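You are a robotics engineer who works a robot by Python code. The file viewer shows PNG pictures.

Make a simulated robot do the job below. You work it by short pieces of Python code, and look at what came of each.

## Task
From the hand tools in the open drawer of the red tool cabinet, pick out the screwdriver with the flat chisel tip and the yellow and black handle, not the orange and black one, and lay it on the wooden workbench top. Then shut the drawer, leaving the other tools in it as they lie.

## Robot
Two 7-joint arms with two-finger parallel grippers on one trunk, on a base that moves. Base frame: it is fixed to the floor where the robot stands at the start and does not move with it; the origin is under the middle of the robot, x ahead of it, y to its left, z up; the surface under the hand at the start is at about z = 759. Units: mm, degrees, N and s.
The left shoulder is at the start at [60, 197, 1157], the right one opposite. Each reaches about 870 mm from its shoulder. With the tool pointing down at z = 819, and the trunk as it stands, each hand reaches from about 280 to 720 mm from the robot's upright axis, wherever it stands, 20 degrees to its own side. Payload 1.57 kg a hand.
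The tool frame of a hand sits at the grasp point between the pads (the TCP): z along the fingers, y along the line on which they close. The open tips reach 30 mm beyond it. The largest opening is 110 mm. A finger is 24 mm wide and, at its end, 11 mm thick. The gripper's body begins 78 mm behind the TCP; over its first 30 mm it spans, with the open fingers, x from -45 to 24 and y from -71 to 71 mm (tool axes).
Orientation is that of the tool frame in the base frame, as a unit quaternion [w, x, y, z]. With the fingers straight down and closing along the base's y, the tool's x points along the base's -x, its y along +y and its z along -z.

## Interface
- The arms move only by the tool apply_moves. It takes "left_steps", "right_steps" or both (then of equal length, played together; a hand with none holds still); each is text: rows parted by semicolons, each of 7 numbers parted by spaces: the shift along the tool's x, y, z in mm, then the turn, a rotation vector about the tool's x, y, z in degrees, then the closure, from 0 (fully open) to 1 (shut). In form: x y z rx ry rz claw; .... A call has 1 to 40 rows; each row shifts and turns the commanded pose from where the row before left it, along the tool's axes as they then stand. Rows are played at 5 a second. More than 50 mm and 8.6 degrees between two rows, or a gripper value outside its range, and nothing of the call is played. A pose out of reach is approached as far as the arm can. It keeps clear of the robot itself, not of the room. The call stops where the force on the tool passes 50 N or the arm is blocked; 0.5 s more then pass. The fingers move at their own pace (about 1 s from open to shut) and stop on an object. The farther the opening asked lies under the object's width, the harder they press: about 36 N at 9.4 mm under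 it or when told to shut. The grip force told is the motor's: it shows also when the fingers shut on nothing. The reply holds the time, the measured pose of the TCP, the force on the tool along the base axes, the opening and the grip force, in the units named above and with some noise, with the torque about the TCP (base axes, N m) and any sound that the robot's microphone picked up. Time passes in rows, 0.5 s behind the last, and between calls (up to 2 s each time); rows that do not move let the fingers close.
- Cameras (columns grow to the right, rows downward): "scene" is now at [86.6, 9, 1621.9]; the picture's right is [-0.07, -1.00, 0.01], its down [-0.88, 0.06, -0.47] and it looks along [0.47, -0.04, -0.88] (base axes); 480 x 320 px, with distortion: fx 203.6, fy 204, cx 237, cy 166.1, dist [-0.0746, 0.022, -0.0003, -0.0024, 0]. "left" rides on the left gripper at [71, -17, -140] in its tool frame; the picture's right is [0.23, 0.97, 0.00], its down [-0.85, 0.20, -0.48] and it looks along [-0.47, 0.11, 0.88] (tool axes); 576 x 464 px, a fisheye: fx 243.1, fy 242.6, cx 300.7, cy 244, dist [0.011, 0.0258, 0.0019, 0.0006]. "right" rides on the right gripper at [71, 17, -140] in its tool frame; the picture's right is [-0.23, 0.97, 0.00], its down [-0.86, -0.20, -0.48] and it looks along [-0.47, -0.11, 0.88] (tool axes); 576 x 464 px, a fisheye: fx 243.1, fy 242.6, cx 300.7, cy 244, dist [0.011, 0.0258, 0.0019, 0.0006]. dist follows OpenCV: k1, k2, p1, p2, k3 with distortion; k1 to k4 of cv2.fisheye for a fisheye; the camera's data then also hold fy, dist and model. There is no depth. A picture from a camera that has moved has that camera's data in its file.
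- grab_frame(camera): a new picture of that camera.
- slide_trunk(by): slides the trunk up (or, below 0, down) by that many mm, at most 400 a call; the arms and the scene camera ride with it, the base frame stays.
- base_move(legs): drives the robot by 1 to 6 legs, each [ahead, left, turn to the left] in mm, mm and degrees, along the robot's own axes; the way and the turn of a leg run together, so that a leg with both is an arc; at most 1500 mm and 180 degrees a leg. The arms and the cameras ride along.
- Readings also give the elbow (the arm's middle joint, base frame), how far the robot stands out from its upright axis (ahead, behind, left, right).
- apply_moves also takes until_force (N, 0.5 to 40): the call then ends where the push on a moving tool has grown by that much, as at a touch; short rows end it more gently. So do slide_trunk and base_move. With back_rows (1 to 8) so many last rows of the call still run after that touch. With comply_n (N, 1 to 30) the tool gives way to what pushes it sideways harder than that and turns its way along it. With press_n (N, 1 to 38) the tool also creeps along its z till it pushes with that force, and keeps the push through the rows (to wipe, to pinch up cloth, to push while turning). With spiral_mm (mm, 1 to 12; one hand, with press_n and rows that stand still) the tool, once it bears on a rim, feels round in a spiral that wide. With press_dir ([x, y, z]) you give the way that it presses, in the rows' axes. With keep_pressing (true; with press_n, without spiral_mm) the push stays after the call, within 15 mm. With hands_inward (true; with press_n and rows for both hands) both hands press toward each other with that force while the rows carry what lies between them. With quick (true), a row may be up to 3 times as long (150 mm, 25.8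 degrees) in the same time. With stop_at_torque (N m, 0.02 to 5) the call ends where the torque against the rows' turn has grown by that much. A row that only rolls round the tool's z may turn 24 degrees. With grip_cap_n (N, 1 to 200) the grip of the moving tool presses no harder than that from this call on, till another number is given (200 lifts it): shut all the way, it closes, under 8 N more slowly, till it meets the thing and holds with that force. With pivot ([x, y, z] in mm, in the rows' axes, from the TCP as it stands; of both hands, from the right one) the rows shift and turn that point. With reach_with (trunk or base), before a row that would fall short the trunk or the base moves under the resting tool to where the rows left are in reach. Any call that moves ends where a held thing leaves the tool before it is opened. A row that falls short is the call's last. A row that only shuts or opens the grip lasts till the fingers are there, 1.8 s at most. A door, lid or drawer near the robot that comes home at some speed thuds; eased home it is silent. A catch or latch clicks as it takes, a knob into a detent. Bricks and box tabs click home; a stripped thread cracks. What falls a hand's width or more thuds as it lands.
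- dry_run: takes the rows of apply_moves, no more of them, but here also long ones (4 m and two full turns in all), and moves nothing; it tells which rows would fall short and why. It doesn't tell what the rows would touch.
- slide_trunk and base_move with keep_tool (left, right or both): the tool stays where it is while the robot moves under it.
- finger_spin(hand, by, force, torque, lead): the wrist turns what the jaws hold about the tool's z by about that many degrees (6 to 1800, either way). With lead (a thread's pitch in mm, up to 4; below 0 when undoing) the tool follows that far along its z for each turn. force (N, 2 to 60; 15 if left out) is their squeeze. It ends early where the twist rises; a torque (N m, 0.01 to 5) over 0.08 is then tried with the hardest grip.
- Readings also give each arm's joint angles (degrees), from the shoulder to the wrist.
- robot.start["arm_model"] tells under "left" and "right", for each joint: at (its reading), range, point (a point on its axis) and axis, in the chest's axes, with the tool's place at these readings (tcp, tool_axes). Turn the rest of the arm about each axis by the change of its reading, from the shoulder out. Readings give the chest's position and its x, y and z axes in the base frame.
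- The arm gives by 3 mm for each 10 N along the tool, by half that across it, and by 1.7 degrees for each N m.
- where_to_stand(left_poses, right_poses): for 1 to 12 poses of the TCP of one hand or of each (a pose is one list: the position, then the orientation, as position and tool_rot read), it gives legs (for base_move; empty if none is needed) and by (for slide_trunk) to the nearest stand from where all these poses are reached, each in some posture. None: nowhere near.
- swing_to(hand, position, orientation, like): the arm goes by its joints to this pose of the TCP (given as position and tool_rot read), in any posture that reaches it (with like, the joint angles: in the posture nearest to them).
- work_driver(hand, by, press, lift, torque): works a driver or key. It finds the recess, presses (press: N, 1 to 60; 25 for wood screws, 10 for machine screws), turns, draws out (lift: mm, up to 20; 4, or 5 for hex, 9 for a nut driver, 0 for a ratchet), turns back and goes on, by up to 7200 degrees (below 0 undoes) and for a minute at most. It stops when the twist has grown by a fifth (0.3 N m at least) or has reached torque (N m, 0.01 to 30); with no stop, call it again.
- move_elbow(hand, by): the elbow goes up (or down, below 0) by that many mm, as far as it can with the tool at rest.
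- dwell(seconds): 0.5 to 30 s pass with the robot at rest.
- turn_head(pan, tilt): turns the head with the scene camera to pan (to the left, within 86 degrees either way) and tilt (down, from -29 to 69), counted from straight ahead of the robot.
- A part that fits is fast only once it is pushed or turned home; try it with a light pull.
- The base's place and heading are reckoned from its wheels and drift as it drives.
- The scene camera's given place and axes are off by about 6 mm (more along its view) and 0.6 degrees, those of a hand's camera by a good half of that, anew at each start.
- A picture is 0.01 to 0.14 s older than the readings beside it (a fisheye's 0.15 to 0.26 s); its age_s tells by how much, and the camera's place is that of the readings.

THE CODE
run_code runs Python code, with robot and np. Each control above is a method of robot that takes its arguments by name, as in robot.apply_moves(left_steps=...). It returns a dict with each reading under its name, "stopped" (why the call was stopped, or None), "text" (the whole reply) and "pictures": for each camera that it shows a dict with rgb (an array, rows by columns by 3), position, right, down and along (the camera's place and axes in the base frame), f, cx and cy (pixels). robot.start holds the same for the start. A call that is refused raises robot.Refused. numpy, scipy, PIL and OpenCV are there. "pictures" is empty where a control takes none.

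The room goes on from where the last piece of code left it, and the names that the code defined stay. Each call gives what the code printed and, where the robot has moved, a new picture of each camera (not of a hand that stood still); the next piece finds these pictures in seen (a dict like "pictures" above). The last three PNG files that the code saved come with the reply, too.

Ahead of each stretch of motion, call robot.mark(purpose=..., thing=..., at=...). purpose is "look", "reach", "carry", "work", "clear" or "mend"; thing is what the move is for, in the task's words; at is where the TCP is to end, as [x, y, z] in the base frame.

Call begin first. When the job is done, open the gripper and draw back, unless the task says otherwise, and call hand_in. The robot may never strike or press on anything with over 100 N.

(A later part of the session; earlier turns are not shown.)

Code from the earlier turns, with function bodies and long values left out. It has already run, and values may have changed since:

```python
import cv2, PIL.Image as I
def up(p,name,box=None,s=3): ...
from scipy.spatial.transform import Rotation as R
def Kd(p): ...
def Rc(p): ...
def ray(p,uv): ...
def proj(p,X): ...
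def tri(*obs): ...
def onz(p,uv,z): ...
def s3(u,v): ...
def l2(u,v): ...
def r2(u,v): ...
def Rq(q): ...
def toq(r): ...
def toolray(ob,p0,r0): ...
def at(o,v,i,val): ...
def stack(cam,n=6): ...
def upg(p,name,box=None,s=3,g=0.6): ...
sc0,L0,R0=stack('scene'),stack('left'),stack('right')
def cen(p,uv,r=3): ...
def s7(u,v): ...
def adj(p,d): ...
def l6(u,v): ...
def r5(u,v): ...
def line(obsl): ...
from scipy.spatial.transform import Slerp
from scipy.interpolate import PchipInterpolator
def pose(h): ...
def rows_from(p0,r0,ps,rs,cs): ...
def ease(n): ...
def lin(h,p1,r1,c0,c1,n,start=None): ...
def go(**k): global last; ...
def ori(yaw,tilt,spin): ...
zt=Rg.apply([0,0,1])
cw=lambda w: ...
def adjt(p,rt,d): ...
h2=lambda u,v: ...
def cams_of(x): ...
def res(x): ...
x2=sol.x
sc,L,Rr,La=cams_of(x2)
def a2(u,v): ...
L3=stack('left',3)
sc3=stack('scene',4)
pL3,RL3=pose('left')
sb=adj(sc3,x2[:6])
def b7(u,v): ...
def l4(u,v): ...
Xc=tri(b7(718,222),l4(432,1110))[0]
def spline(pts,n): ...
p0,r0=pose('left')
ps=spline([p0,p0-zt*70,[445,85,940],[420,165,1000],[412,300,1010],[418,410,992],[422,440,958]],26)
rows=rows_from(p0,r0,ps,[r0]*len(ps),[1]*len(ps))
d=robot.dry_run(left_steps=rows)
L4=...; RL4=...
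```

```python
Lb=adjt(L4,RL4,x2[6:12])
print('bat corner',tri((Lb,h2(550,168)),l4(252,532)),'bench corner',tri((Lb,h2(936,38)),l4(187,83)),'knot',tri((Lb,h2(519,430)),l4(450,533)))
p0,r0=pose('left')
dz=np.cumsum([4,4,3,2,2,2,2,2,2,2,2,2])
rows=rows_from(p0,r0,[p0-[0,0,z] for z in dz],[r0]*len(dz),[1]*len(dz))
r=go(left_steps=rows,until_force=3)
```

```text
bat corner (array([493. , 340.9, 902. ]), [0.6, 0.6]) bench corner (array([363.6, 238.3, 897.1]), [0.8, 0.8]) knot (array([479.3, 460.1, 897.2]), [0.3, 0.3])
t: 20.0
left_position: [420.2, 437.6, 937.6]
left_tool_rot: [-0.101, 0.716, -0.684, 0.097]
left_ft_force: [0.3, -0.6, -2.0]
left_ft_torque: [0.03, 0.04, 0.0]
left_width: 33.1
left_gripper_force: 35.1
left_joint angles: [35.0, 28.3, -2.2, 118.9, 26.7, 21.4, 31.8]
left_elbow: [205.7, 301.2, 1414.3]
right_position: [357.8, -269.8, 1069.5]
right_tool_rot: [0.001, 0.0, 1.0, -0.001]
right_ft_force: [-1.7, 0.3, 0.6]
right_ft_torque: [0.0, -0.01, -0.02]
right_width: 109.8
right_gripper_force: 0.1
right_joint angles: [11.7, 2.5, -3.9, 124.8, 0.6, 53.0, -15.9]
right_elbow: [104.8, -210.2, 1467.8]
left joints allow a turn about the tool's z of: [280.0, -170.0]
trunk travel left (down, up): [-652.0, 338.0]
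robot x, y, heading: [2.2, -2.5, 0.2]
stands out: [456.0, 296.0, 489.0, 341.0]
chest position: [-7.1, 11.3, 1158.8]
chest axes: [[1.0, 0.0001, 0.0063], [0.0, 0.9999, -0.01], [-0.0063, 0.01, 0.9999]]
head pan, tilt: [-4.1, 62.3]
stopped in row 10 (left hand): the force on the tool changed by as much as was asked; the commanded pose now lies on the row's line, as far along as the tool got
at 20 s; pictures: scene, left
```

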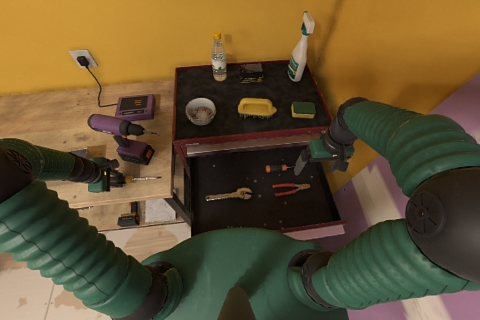

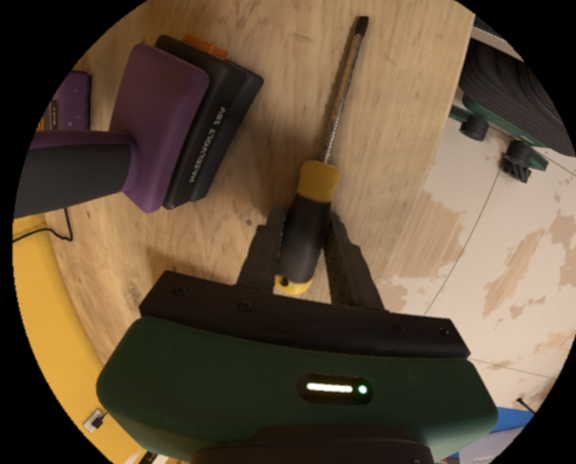

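```python
robot.mark(purpose='clear',thing='screwdriver with the yellow and black handle',at=[385,430,1060])
r=go(left_steps='0 0 0 0 0 0 0.70; 0 0 0 0 0 0 0.66; 0 0 0 0 0 0 0.62; 0 0 -1 0 0 0 0.58; 0 0 -1.5 0 0 0 0.55')
a=robot.grab_frame(camera='left')['pictures']['left']; upg(a,'b.png',s=2,g=.8)
R5=stack('right',4); upg(R5,'c.png',box=(150,0,530,170),s=4,g=.7)
```

```text
t: 21.8
left_position: [418.6, 437.0, 940.5]
left_tool_rot: [-0.101, 0.716, -0.684, 0.098]
left_ft_force: [0.0, 0.1, -1.0]
left_ft_torque: [0.0, 0.02, -0.05]
left_width: 49.8
left_gripper_force: 0.0
left_joint angles: [35.3, 27.9, -2.1, 119.0, 26.7, 21.8, 31.6]
left_elbow: [201.3, 300.3, 1417.0]
right_position: [357.5, -270.0, 1069.6]
right_tool_rot: [0.002, 0.0, 1.0, -0.001]
right_ft_force: [-0.2, 1.0, -0.1]
right_ft_torque: [0.01, 0.0, 0.01]
right_width: 109.8
right_gripper_force: 0.1
right_joint angles: [11.7, 2.5, -3.9, 124.8, 0.6, 53.0, -16.0]
right_elbow: [104.8, -210.2, 1467.8]
left joints allow a turn about the tool's z of: [280.0, -170.0]
trunk travel left (down, up): [-652.0, 338.0]
robot x, y, heading: [2.2, -2.5, 0.2]
stands out: [463.0, 296.0, 490.0, 341.0]
chest position: [-7.3, 11.2, 1158.9]
chest axes: [[1.0, 0.0001, 0.0065], [0.0, 1.0, -0.0099], [-0.0065, 0.0099, 0.9999]]
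head pan, tilt: [-4.1, 62.3]
at 22 s; pictures: scene, left, b.png, c.png
```

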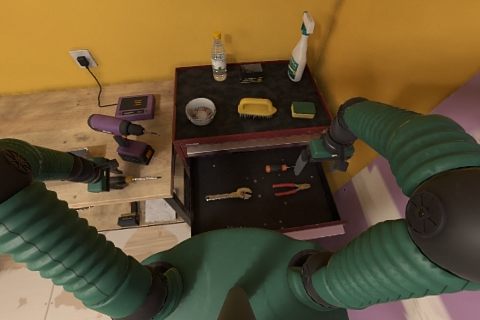

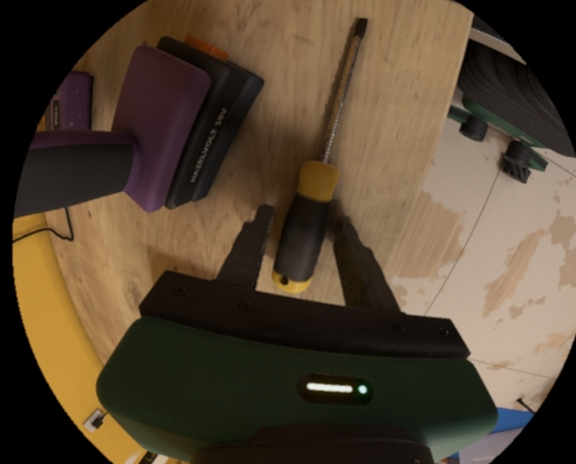

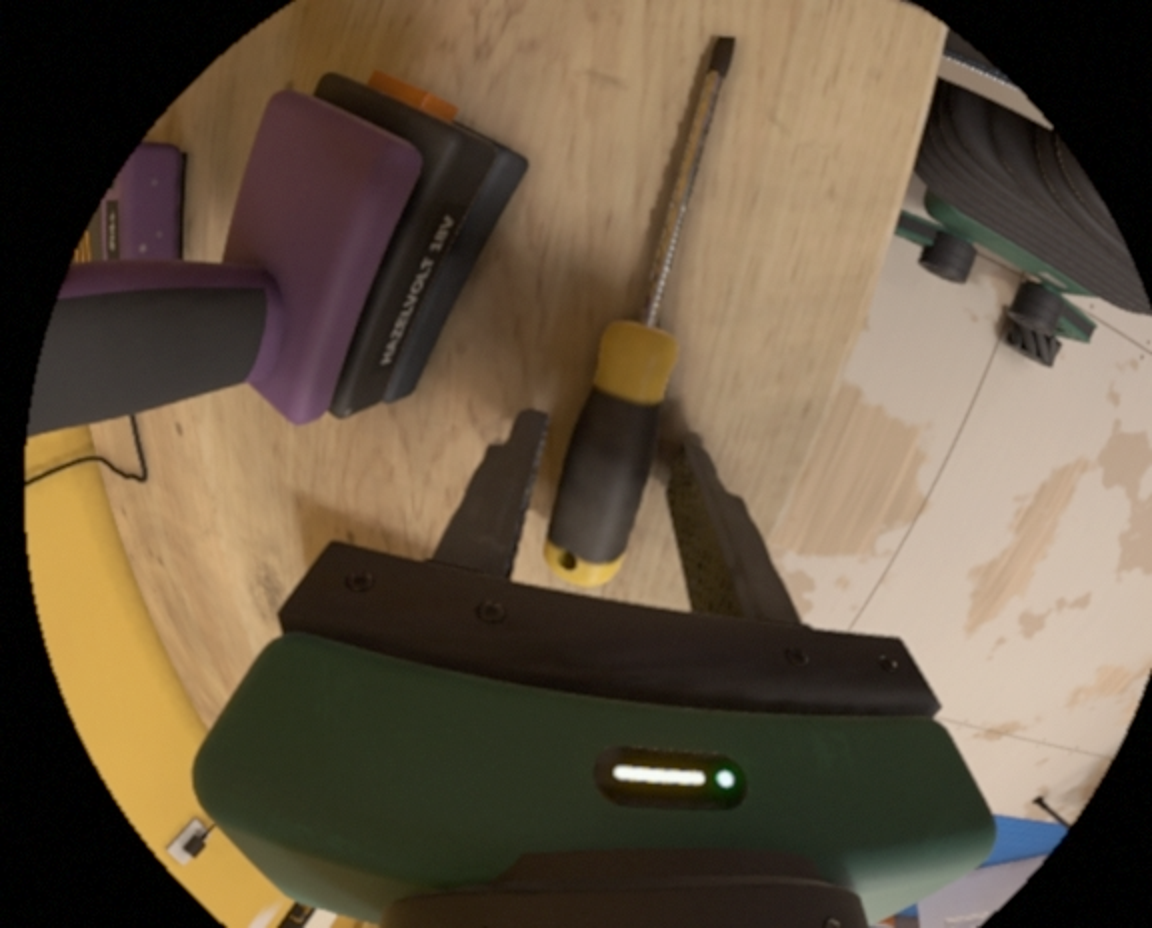

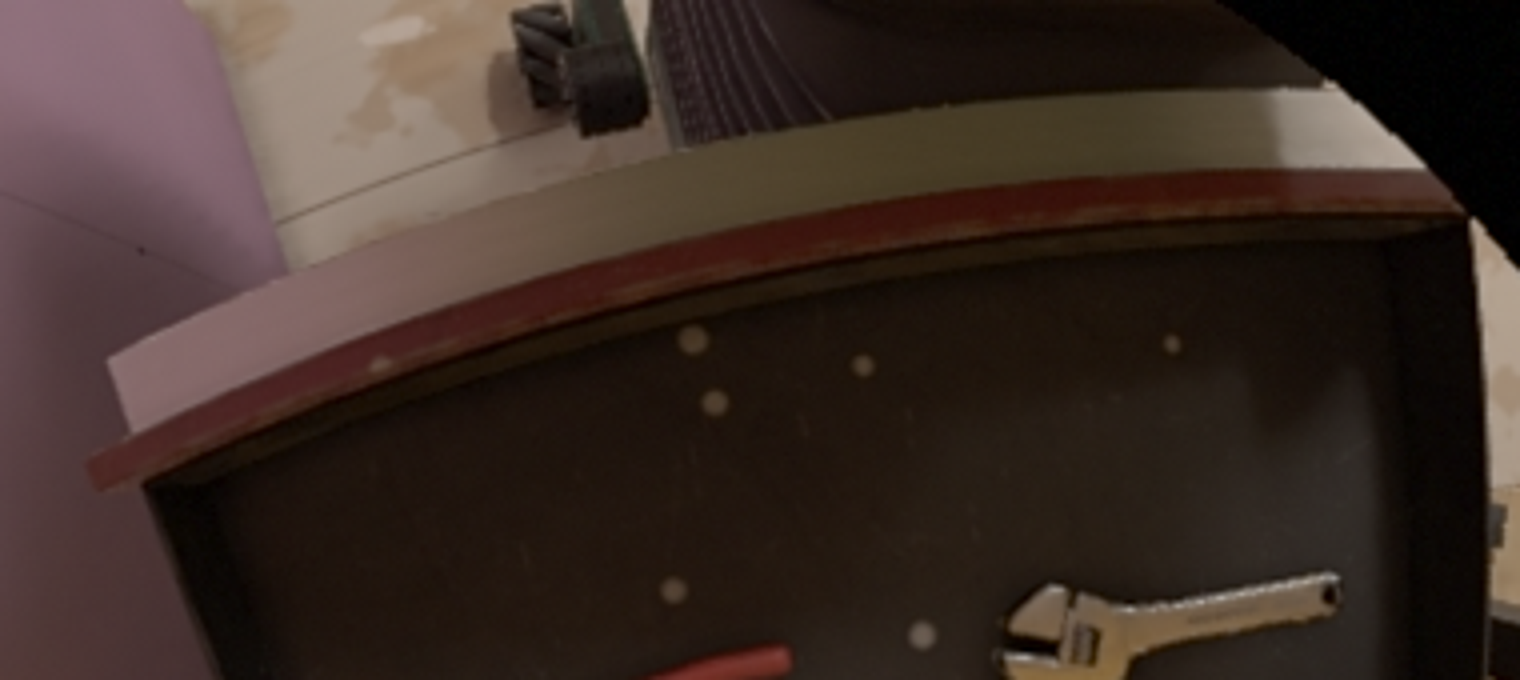

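```python
Lc=adjt(L3,RL3,x2[6:12])
print('pull lower',line([l6(250,620),l6(1080,742),a2(378,530),a2(384,300),a2(410,120),(Lc,h2(186,250)),(Lc,h2(205,480)),(Lc,h2(245,640))]))
print('pull edge',line([l6(220,686),l6(700,755),l6(1090,815),r5(420,808),r5(755,693),a2(320,520),a2(313,350),(Lc,h2(60,550)),(Lc,h2(160,720))]))
print('face lower',line([l6(280,580),l6(1050,697),a2(407,530),a2(420,300),a2(455,100),(Lc,h2(340,520)),(Lc,h2(341,300)),(Lc,h2(370,80))]))
print('wall',[onz(*r2(*uv),0) for uv in [(440,135),(395,10)]])
def px(y): return 157.4-0.05*y
for y in (-250,-300):
  for t0 in (0,10):
    ps_=[[px(y)-30,y,900,*toq(ori(2.8,t0,0))],[px(y)-30,y,835,*toq(ori(2.8,t0,0))],[px(y)+170,y+9,835,*toq(ori(2.8,20,0))],[px(y)+350,y+18,835,*toq(ori(2.8,32,0))]]
    w=robot.where_to_stand(right_poses=[[float(v) for v in p] for p in ps_]); print(y,t0,w['text'] if isinstance(w,dict) else w)
    print('  ',robot.dry_run(right_steps=lin('right',ps_[1][:3],ori(2.8,t0,0),0,1,12))['text'])
```

```text
pull lower (array([ 5.33899e+02,  9.01246e+02, -5.10000e-02]), array([-1.1, -0.2,  0.7,  0.4,  0.4,  0.2, -0. , -0.4]))
pull edge (array([ 5.34404e+02,  9.24204e+02, -5.30000e-02]), array([-0.3,  1.6, -0.2, -0.2, -0.8, -0.2, -0.1, -0.6,  0.8]))
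face lower (array([ 5.67960e+02,  8.36675e+02, -5.20000e-02]), array([-0.5, -0.1,  0.4, -0.1,  0.4, -0.3,  0.2,  0. ]))
wall [array([ -84. , -559.4,    0. ]), array([-448.9, -588.3,    0. ])]
-250 0 legs: [[-75.0, 150.0, 0.0]]
by: 0.0
   right hand would fall short: row 5, 6, 7, 8, 9, 10, 11, 12 (row 5: joint 4 at its end (1 is at the shoulder); short by 10.0 mm and 0.0 degrees; the last pose is in reach with the trunk moved by 150.0 mm; with reach_with the robot looks for a place from which the rows are in reach)
-250 10 legs: [[0.0, 75.0, 0.0]]
by: 200.0
   right hand would fall short: row 5, 6, 7, 8, 9, 10, 11, 12 (row 5: joint 4 at its end (1 is at the shoulder); short by 23.0 mm and 1.0 degrees; the last pose is in reach with the trunk moved by 200.0 mm; with reach_with the robot looks for a place from which the rows are in reach)
-300 0 legs: []
by: 200.0
   right hand would fall short: row 6, 7, 8, 9, 10, 11, 12 (row 6: joint 4 at its end (1 is at the shoulder); short by 41.0 mm and 0.0 degrees; the last pose is in reach with the trunk moved by 150.0 mm; with reach_with the robot looks for a place from which the rows are in reach)
-300 10 legs: []
by: 200.0
   right hand would fall short: row 5, 6, 7, 8, 9, 10, 11, 12 (row 5: joint 4 at its end (1 is at the shoulder); short by 18.0 mm and 1.0 degrees; the last pose is in reach with the trunk moved by 150.0 mm; with reach_with the robot looks for a place from which the rows are in reach)
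at 22 s; pictures: scene
```

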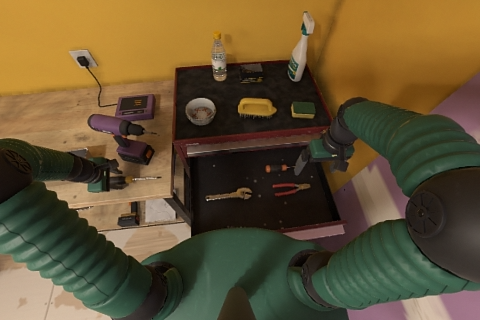

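```python
from PIL import ImageDraw
def overlay(p,name,pts,s=2,g=.8):
    upg(p,name,s=s,g=g); im=I.open(name); dr=ImageDraw.Draw(im)
    for X in pts:
        if np.dot(np.array(X)-p['position'],p['along'])<=0: continue
        u,v=(proj(p,X)[0]+.5)*s; dr.ellipse([u-3,v-3,u+3,v+3],fill=(255,0,0)); dr.text((u+4,v),'%d,%d'%(X[0],X[1]),fill=(0,0,255))
    im.save(name)
pts=[[x_,y_,0] for x_ in (0,-300,-550) for y_ in (-500,-300,0,300,600,1000)]
overlay(L4,'a.png',pts); overlay(R5,'b.png',pts)
for y in (-150,-200):
  for t0 in (10,20,30):
    ps_=[[px(y)-45,y,900,*toq(ori(2.8,t0,0))],[px(y)-40,y,835,*toq(ori(2.8,t0,0))],[px(y)+170,y+9,835,*toq(ori(2.8,25,0))],[px(y)+355,y+18,835,*toq(ori(2.8,32,0))]]
    w=robot.where_to_stand(right_poses=[[float(v) for v in p] for p in ps_]); print(y,t0,w['text'])
```

```text
-150 10 legs: [[0.0, 300.0, 0.0]]
by: 0.0
-150 20 legs: [[0.0, 150.0, 0.0]]
by: 200.0
-150 30 legs: [[0.0, 75.0, 0.0]]
by: 200.0
-200 10 legs: [[-75.0, 225.0, 0.0]]
by: 0.0
-200 20 legs: [[0.0, 150.0, 0.0]]
by: 200.0
-200 30 legs: []
by: 200.0
at 22 s; pictures: scene, a.png, b.png
```

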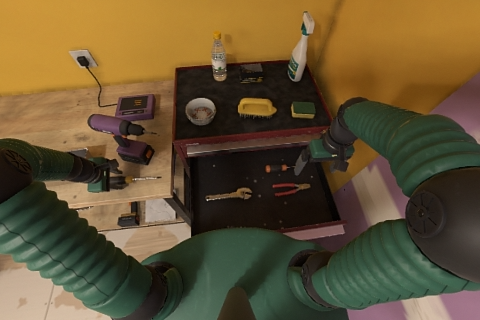

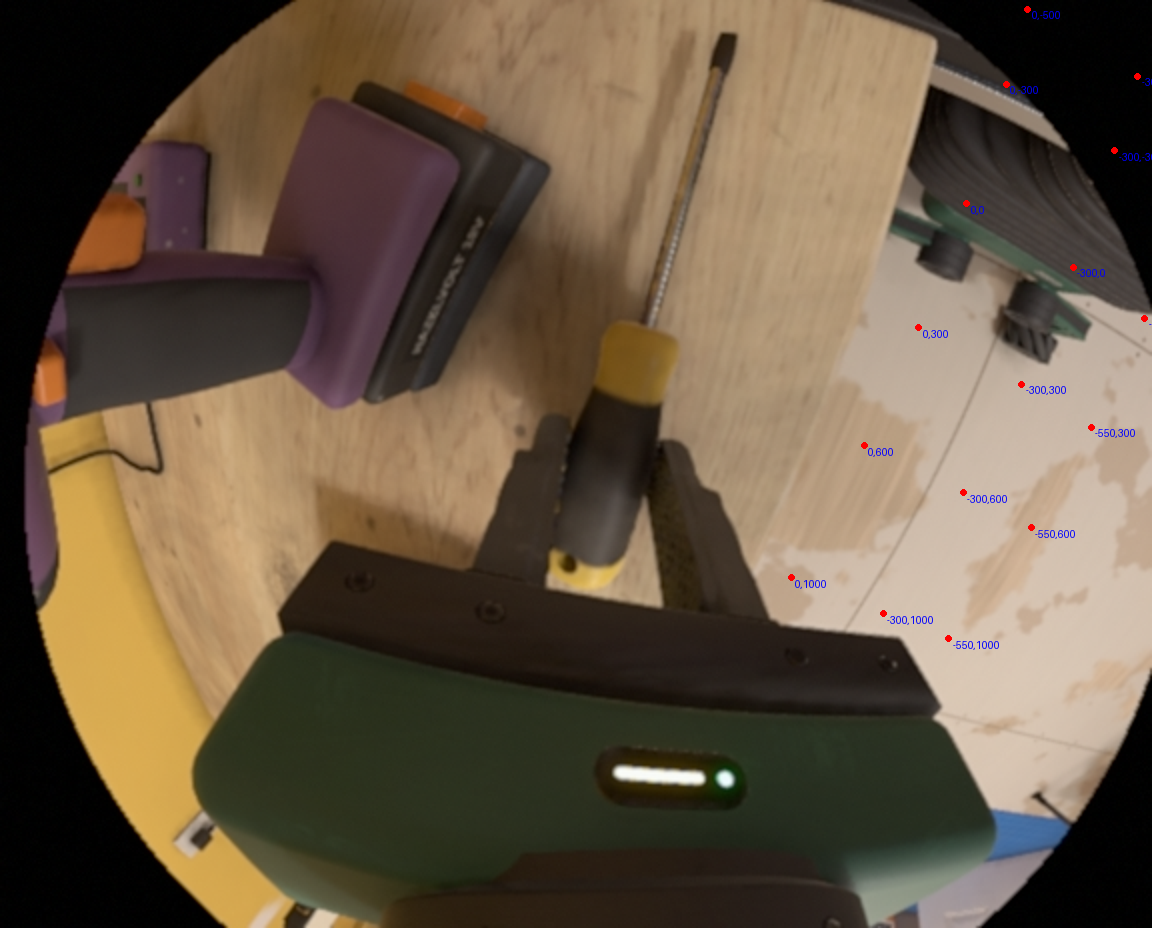

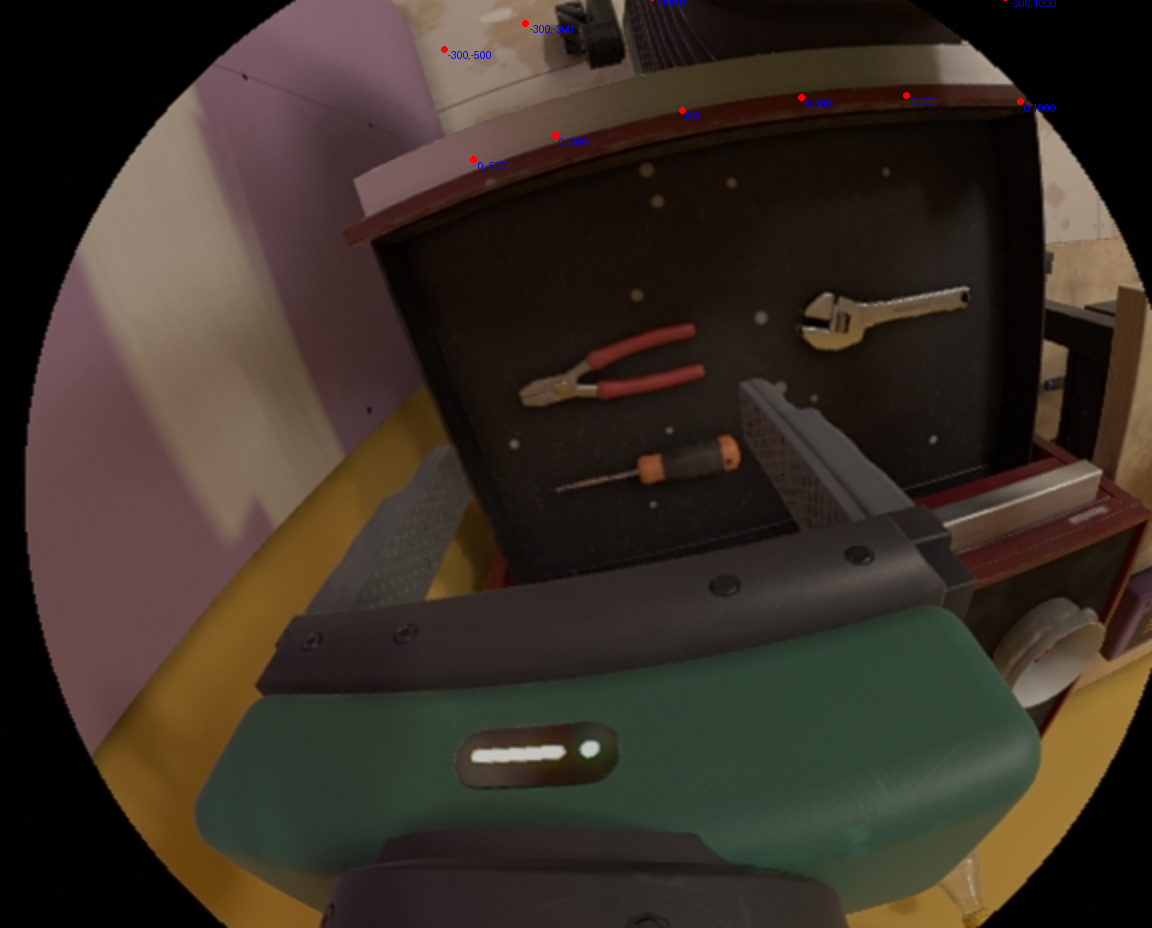

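```python
p0,r0=pose('left'); s=ease(7)
tgt=p0-zt*105
robot.mark(purpose='clear',thing='screwdriver with the yellow and black handle',at=[float(v) for v in tgt.round()])
r=go(left_steps=rows_from(p0,r0,[p0+(tgt-p0)*u for u in s],[r0]*7,[.55,.55,.5,.38,.25,.12,0]))
if not r['stopped']:
    robot.mark(purpose='reach',thing='drawer',at=[130,-210,842])
    last=robot.base_move(legs=[[-240,55,0]]); print(last['text'])
    sc6,R6=stack('scene',4),stack('right',4); upg(sc6,'a.png',s=3,g=.8); upg(R6,'b.png',s=2,g=.7)
```

```text
t: 23.7
left_position: [390.3, 437.3, 1041.5]
left_tool_rot: [-0.103, 0.716, -0.683, 0.098]
left_ft_force: [0.1, 0.2, -0.3]
left_ft_torque: [0.0, -0.01, 0.01]
left_width: 110.1
left_gripper_force: 0.0
left_joint angles: [32.6, 11.5, -7.6, 119.8, 17.8, 36.8, 39.6]
left_elbow: [136.3, 251.0, 1458.1]
right_position: [357.6, -269.9, 1069.6]
right_tool_rot: [0.001, 0.0, 1.0, -0.001]
right_ft_force: [-0.3, 0.9, 0.7]
right_ft_torque: [0.0, -0.02, -0.01]
right_width: 109.8
right_gripper_force: 0.0
right_joint angles: [11.6, 2.6, -3.9, 124.7, 0.6, 53.0, -15.9]
right_elbow: [104.8, -210.2, 1467.8]
left joints allow a turn about the tool's z of: [280.0, -170.0]
trunk travel left (down, up): [-652.0, 338.0]
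robot x, y, heading: [2.2, -2.5, 0.2]
stands out: [464.0, 296.0, 490.0, 341.0]
chest position: [-7.5, 11.1, 1158.9]
chest axes: [[1.0, 0.0001, 0.0066], [0.0, 1.0, -0.0098], [-0.0066, 0.0098, 0.9999]]
head pan, tilt: [-4.1, 62.3]
t: 26.1
left_position: [161.4, 488.5, 1039.0]
left_tool_rot: [-0.099, 0.715, -0.686, 0.094]
left_ft_force: [0.1, 0.2, 0.1]
left_ft_torque: [0.0, 0.01, 0.02]
left_width: 110.1
left_gripper_force: 0.0
left_joint angles: [34.2, 12.1, -7.9, 119.5, 19.1, 37.5, 36.9]
left_elbow: [-93.4, 312.7, 1453.3]
right_position: [122.9, -216.4, 1066.3]
right_tool_rot: [0.0, 0.004, 1.0, -0.001]
right_ft_force: [0.0, 0.3, 0.3]
right_ft_torque: [0.0, 0.03, 0.0]
right_width: 109.8
right_gripper_force: 0.0
right_joint angles: [10.8, 0.4, -3.1, 126.3, -0.1, 53.2, -13.8]
right_elbow: [-140.5, -150.2, 1467.6]
trunk travel left (down, up): [-652.0, 338.0]
robot x, y, heading: [-240.0, 56.0, -0.1]
stands out: [467.0, 327.0, 488.0, 341.0]
chest position: [-233.4, 58.6, 1156.8]
chest axes: [[1.0, -0.007, -0.0018], [0.007, 1.0, -0.0005], [0.0018, 0.0005, 1.0]]
head pan, tilt: [-4.1, 62.3]
at 26 s; pictures: scene, right, left, a.png, b.png
```

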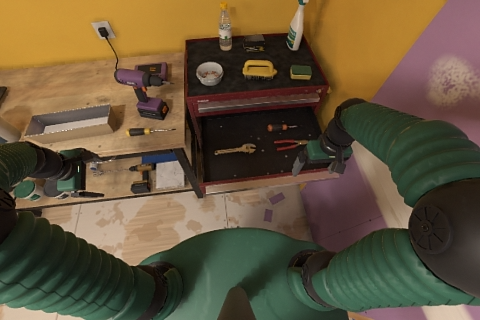

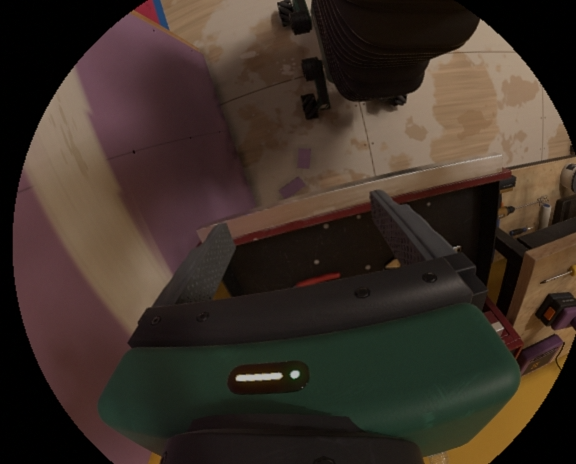

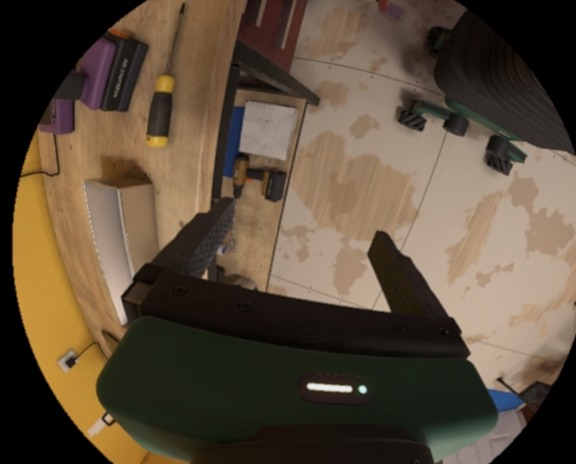

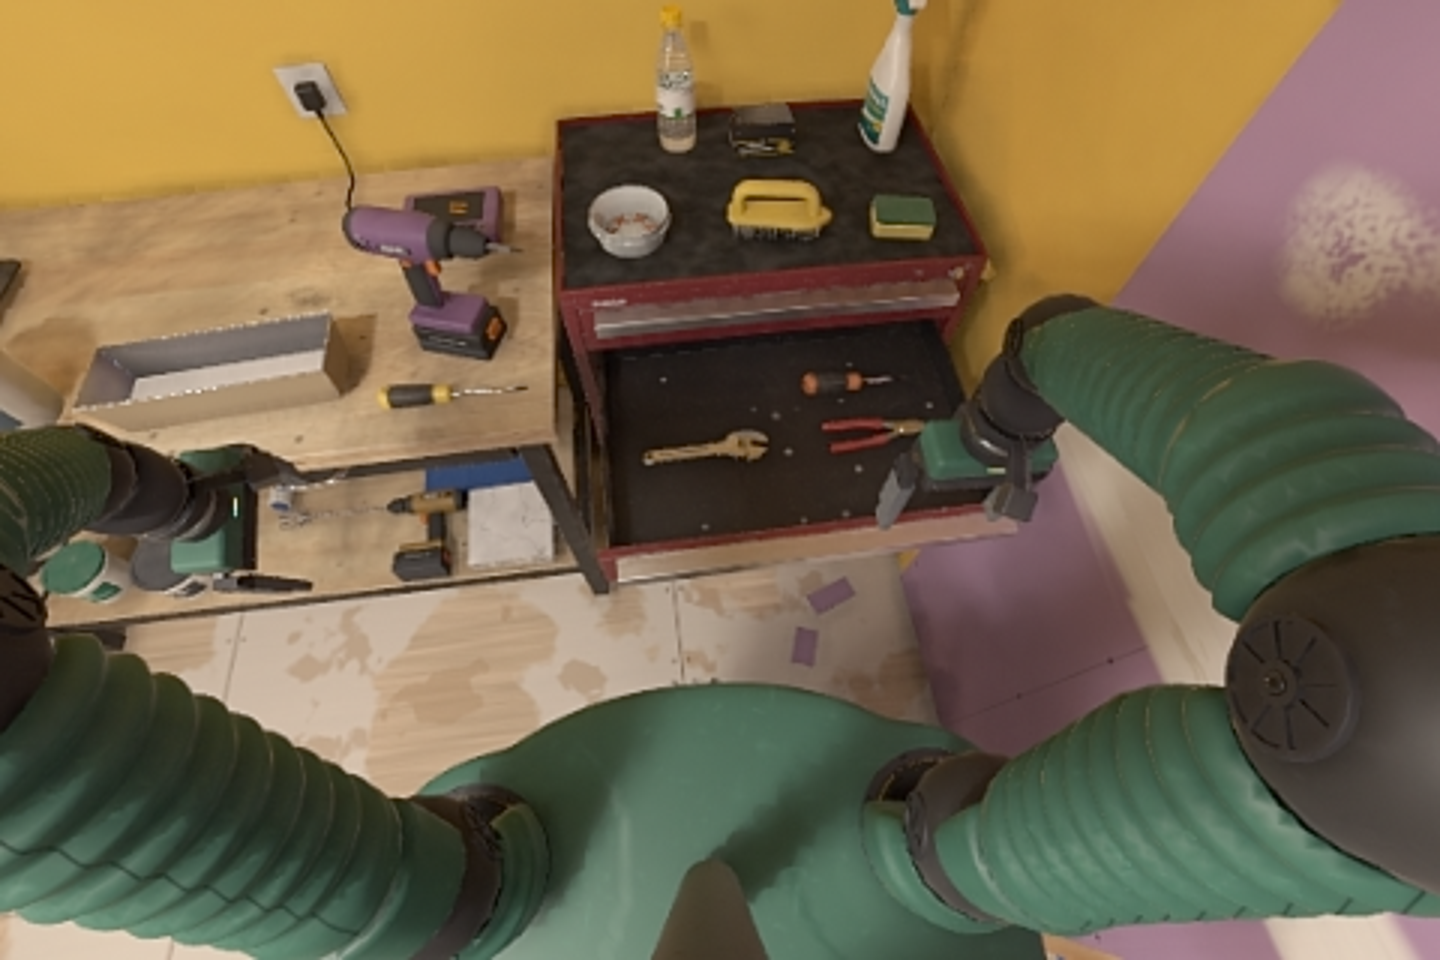

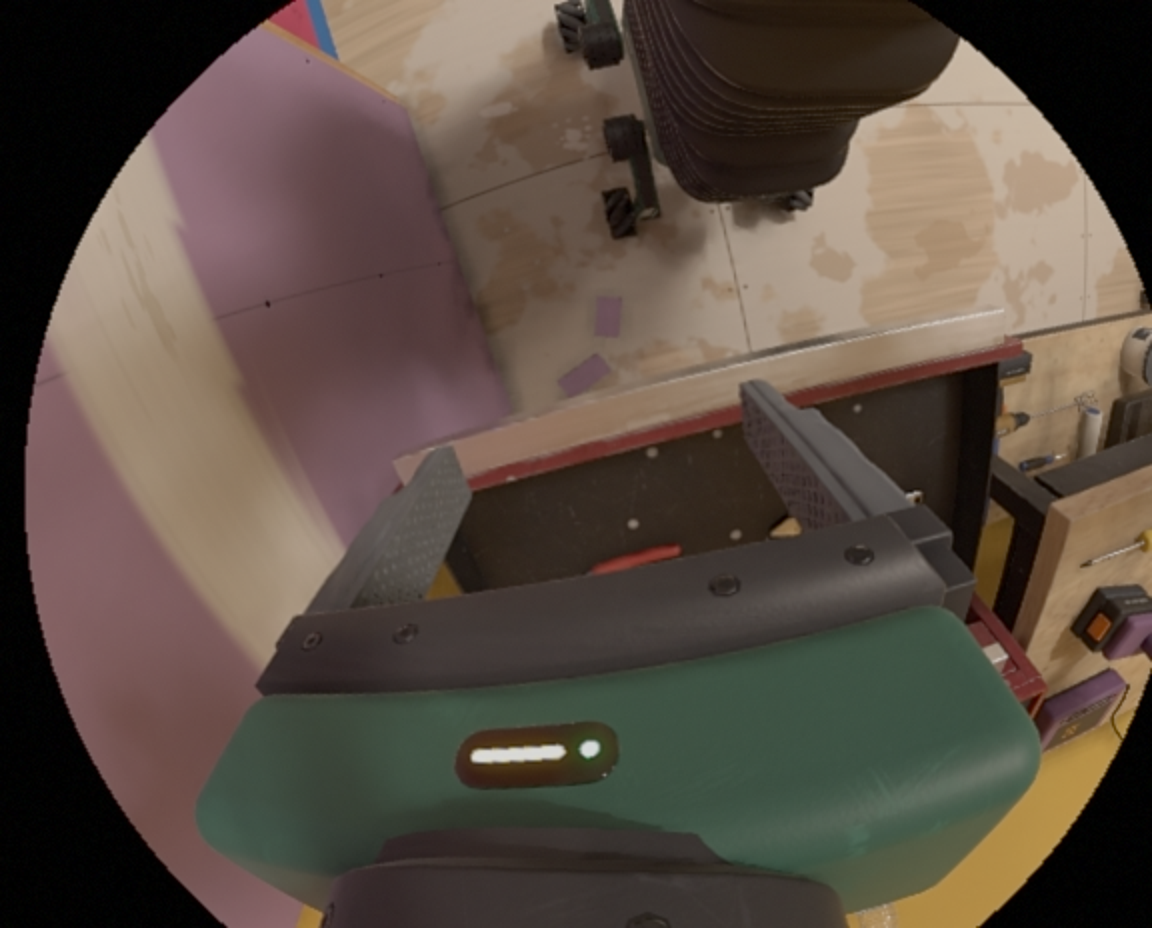

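```python
sd=adj(sc6,x2[:6]); Rd=adj(R6,x2[12:18])
h3=lambda u,v:((u+.5)/3-.5,(v+.5)/3-.5)
Xs=x2[19:-6].reshape(-1,2)
for i,uv in [(10,(652,452)),(8,(717,434)),(9,(857,408)),(2,(633,524)),(1,(736,535))]:
    print(i,Xs[i].round(1),onz(Rd,cen(Rd,h2(*uv),3),758))
print(Xs[7].round(1))
for i,uv in [(0,(663,380)),(1,(788,452)),(2,(858,468)),(9,(705,526))]:
    print('s',i,Xs[i].round(1),onz(sd,cen(sd,h3(*uv),2),758))
print('open pull outer',line([r2(360,178),r2(600,88),r2(800,54),r2(950,45),(Rd,h2(520,422)),(Rd,h2(700,373)),(Rd,h2(860,338)),(Rd,h2(990,316))]))
print([onz(Rd,h2(*uv),828) for uv in [(520,422),(700,373),(860,338),(990,316)]])
upg(sc6,'a.png',box=(180,80,360,210),s=7,g=.8); upg(R6,'b.png',box=(250,140,530,250),s=5,g=.8)
```

```text
10 [ 230.2 -199.1] [ 264.2 -196.7  758. ]
8 [ 253.5 -127.2] [ 257.1 -128.1  758. ]
9 [255.8  29. ] [260.5  29.1 758. ]
2 [ 340.1 -231.9] [ 344.2 -232.9  758. ]
1 [ 382.1 -120.3] [ 386.8 -121.   758. ]
[ 259.7 -195.9]
s 0 [550.1  81.1] [550.9  80.6 758. ]
s 1 [ 382.1 -120.3] [ 383.5 -120.6  758. ]
s 2 [ 340.1 -231.9] [ 341.4 -231.1  758. ]
s 9 [255.8  29. ] [258.3  29.3 758. ]
open pull outer (array([ 1.61523e+02,  8.39193e+02, -4.70000e-02]), array([-0.8, -0.7, -0.9,  2.3,  0.7,  1.2,  0.4, -2.3]))
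[array([ 178.4, -298.8,  828. ]), array([ 170.5, -144.6,  828. ]), array([ 1.646e+02, -6.000e-01,  8.280e+02]), array([160.7, 145.6, 828. ])]
at 26 s; pictures: a.png, b.png
```

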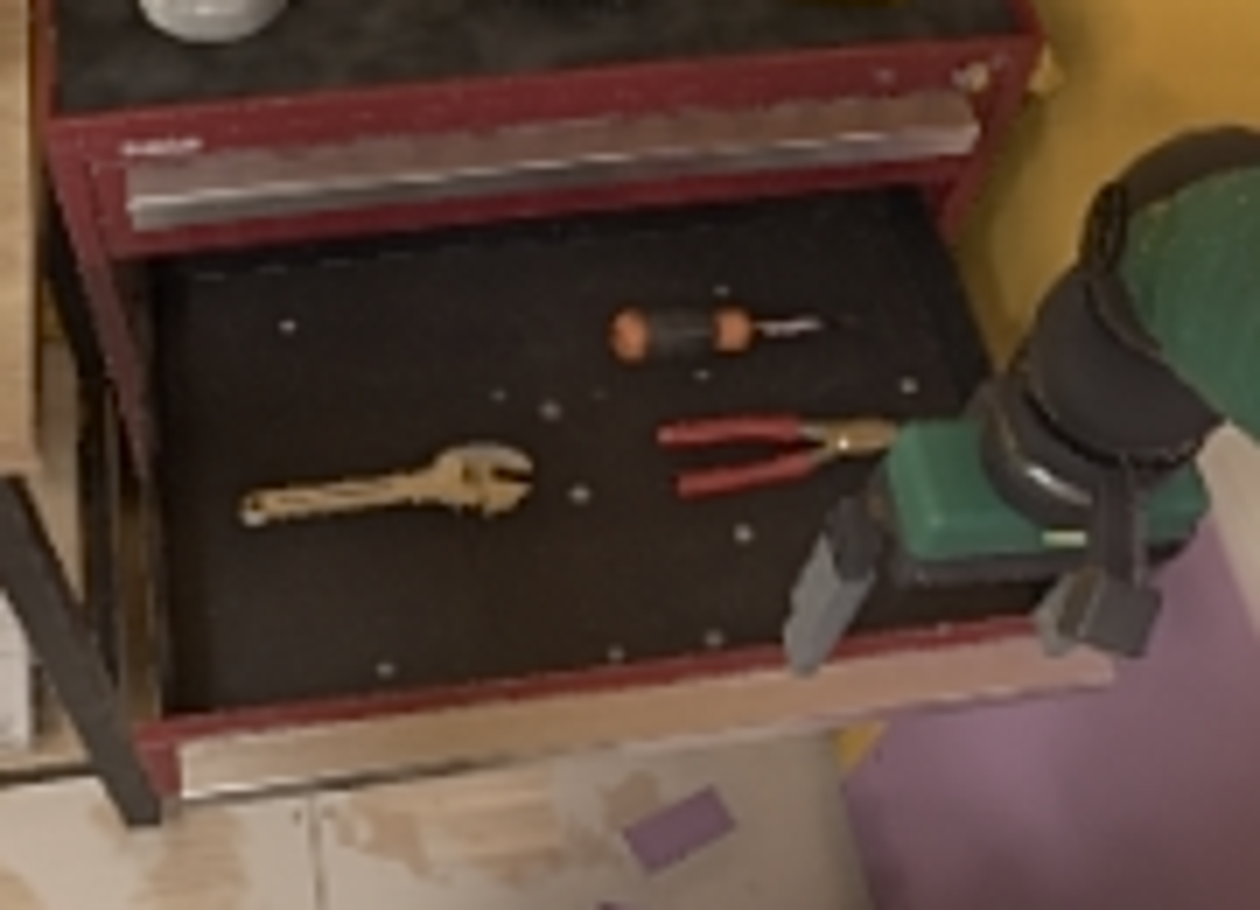

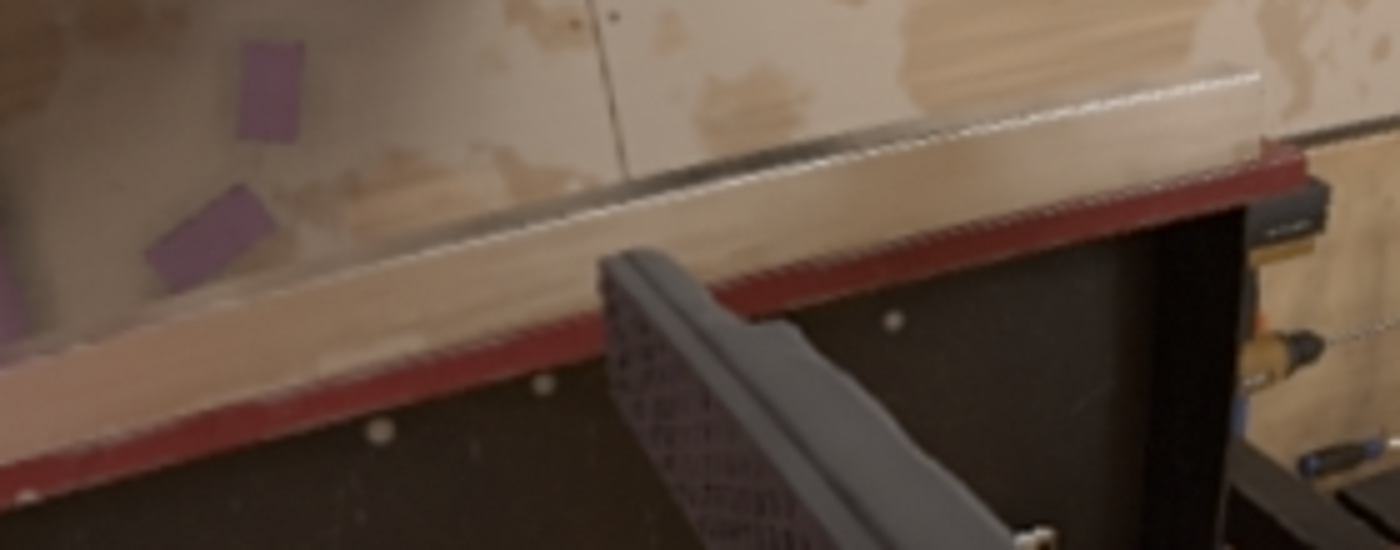

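```python
E=np.array([-10.,0,30]); dirn=np.array([np.cos(np.radians(2.8)),np.sin(np.radians(2.8)),0])
E0=np.array([170.5,-170,817.])
def push_pose(s):
    t=13+ (34-13)*np.clip(s/350,0,1); r_=ori(2.8,t,0); return E0+dirn*s-r_.apply(E), r_
p0,r0=pose('right'); p1,r1=push_pose(-14); print(p1)
n=14; ps=spline([p0,[128,-185,930],p1],n); sl=Slerp([0,1],R.concatenate([r0,r1])); s=ease(n)
rows=rows_from(p0,r0,ps,[sl(u) for u in s],list(np.clip(s*1.2,0,1)*0.97))
pp=[push_pose(v) for v in np.linspace(10,385,20)]
rows2=rows_from(p1,r1,[a for a,b in pp],[b for a,b in pp],[.97]*20)
d=robot.dry_run(right_steps=rows+'; '+rows2); print(d['text'])
if d['text'].startswith('every row'):
    robot.mark(purpose='reach',thing='drawer',at=[float(v) for v in p1.round()])
    r=go(right_steps=rows)
    R7,L7=stack('right',3),stack('left',3); pR7,RR7=pose('right'); upg(R7,'b.png',s=2,g=.7)
```

```text
[ 140.04417126 -171.48953853  843.9815914 ]
every row is in reach
t: 30.3
left_position: [161.1, 488.4, 1039.2]
left_tool_rot: [-0.099, 0.715, -0.686, 0.094]
left_ft_force: [-0.5, 0.6, 0.0]
left_ft_torque: [0.02, -0.03, -0.04]
left_width: 110.1
left_gripper_force: 0.0
left_joint angles: [34.3, 12.0, -7.9, 119.5, 19.1, 37.5, 36.9]
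left_elbow: [-97.7, 313.3, 1450.8]
right_position: [139.0, -171.0, 845.3]
right_tool_rot: [0.115, -0.024, 0.993, 0.004]
right_ft_force: [-0.2, -0.1, -0.3]
right_ft_torque: [-0.02, 0.01, 0.01]
right_width: 3.1
right_gripper_force: 0.0
right_joint angles: [13.8, 35.5, 6.8, 141.5, 5.9, -9.8, -17.8]
right_elbow: [24.1, -186.3, 1390.4]
right joints allow a turn about the tool's z of: [310.0, -210.0]
trunk travel left (down, up): [-652.0, 338.0]
robot x, y, heading: [-240.0, 55.9, -0.1]
stands out: [467.0, 327.0, 488.0, 296.0]
chest position: [-233.3, 58.6, 1156.8]
chest axes: [[1.0, -0.007, -0.0017], [0.007, 1.0, -0.0006], [0.0017, 0.0005, 1.0]]
head pan, tilt: [-4.1, 62.3]
at 30 s; pictures: scene, right, b.png
```

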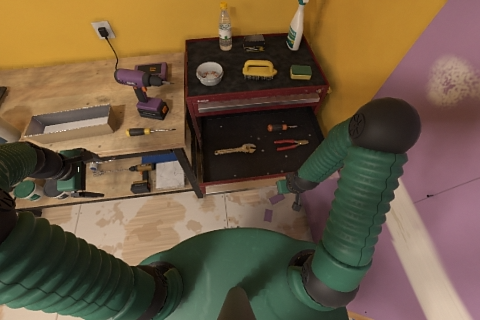

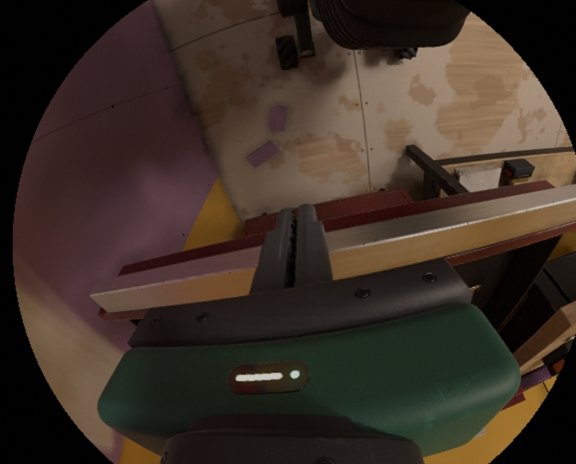

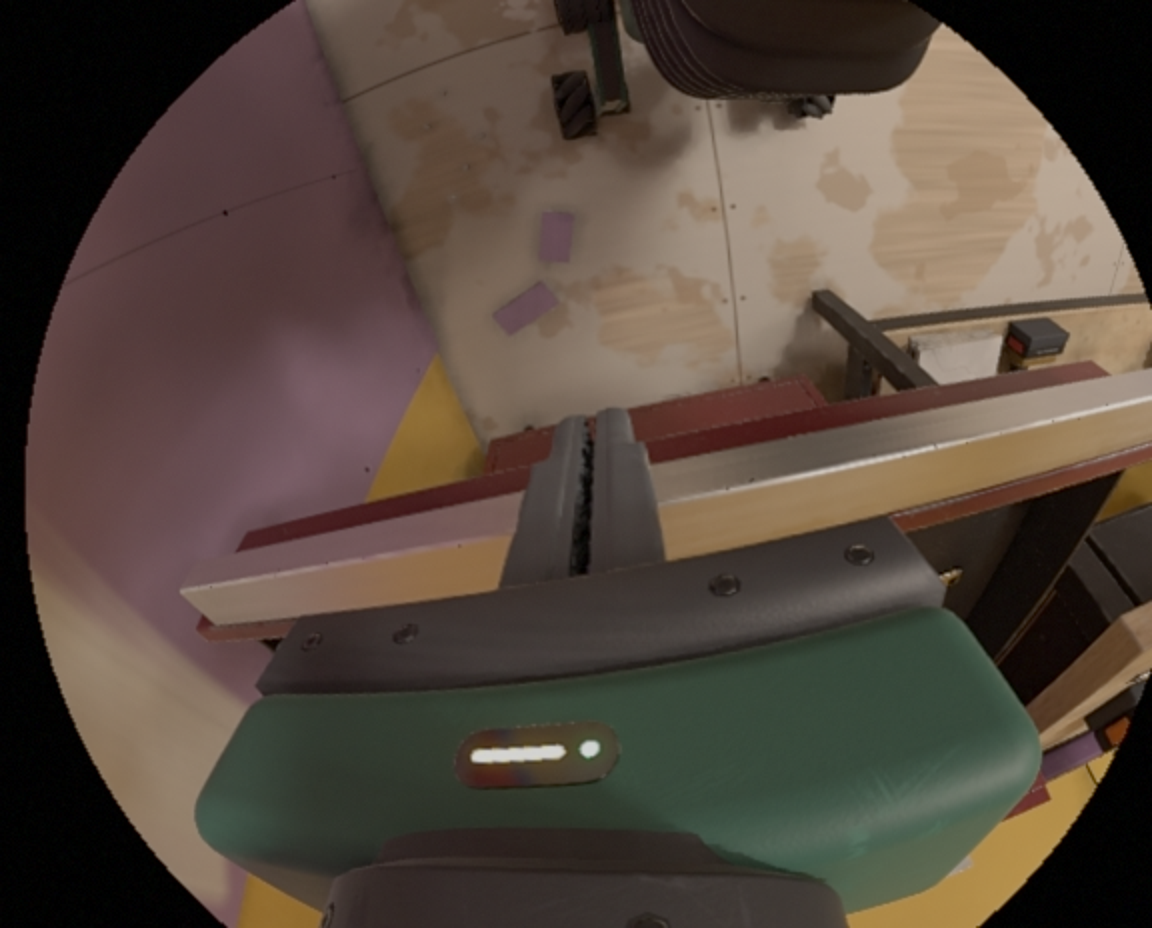

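```python
Re=adj(R7,x2[12:18])
e=line([(Rd,h2(520,422)),(Rd,h2(700,373)),(Rd,h2(860,338)),(Rd,h2(990,316)),(Re,h2(200,590)),(Re,h2(480,541)),(Re,h2(700,494)),(Re,h2(1000,430))]); print('top edge',e)
for uv in [(500,497),(670,462),(500,537),(670,502)]:
    o,v=ray(Re,h2(*uv)); print(at(o,v,0,171))
v=np.r_[[2.5,3.5,3.5,3.5,3.5,3.5],np.linspace(4.5,15,8),[15]*10,np.linspace(14.5,2,13)]
v[6:]*= (358-v[:6].sum())/v[6:].sum(); ss=-14+np.cumsum(v); print(len(v),v.round(1))
pp=[push_pose(s_) for s_ in ss]
rows=rows_from(*push_pose(-14),[a for a,b in pp],[b for a,b in pp],[.97]*len(pp))
robot.mark(purpose='work',thing='drawer',at=[float(v_) for v_ in push_pose(373)[0].round()])
r=go(right_steps=rows)
R8,sc8=stack('right',3),stack('scene',3); upg(R8,'b.png',s=2,g=.7); upg(sc8,'a.png',box=(170,60,350,180),s=7,g=.8)
```

```text
top edge (array([ 1.64813e+02,  8.29343e+02, -4.40000e-02]), array([ 0.1,  1.1,  0.6, -1.8, -1.3, -0.8,  1. ,  1.2]))
[ 171.  -216.6  809.6]
[ 171.  -142.1  805.3]
[ 171.  -214.1  833.7]
[ 171.  -146.   829.3]
37 [ 2.5  3.5  3.5  3.5  3.5  3.5  4.5  6.   7.6  9.1 10.6 12.1 13.6 15.1
 15.1 15.1 15.1 15.1 15.1 15.1 15.1 15.1 15.1 15.1 14.6 13.6 12.5 11.5
 10.4  9.4  8.3  7.3  6.2  5.2  4.1  3.1  2. ]
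t: 38.0
left_position: [160.2, 489.2, 1041.3]
left_tool_rot: [-0.1, 0.715, -0.686, 0.095]
left_ft_force: [-0.2, 0.1, 0.2]
left_ft_torque: [-0.01, -0.01, 0.01]
left_width: 110.1
left_gripper_force: 0.1
left_joint angles: [34.3, 11.9, -7.9, 119.6, 19.1, 37.5, 36.8]
left_elbow: [-96.4, 311.7, 1454.8]
right_position: [486.1, -155.2, 837.2]
right_tool_rot: [0.287, -0.023, 0.958, 0.009]
right_ft_force: [-4.8, -1.1, -1.7]
right_ft_torque: [0.02, 0.1, 0.04]
right_width: 3.0
right_gripper_force: 0.1
right_joint angles: [3.7, 65.9, 2.9, 73.0, 8.2, 7.9, -14.1]
right_elbow: [120.4, -158.2, 1252.0]
right joints allow a turn about the tool's z of: [230.0, -220.0]
trunk travel left (down, up): [-652.0, 338.0]
robot x, y, heading: [-240.0, 55.9, -0.1]
stands out: [750.0, 327.0, 488.0, 292.0]
chest position: [-233.2, 58.5, 1156.8]
chest axes: [[1.0, -0.007, -0.0018], [0.007, 1.0, -0.0005], [0.0018, 0.0005, 1.0]]
head pan, tilt: [-4.1, 62.3]
at 38 s; pictures: scene, right, b.png, a.png
```

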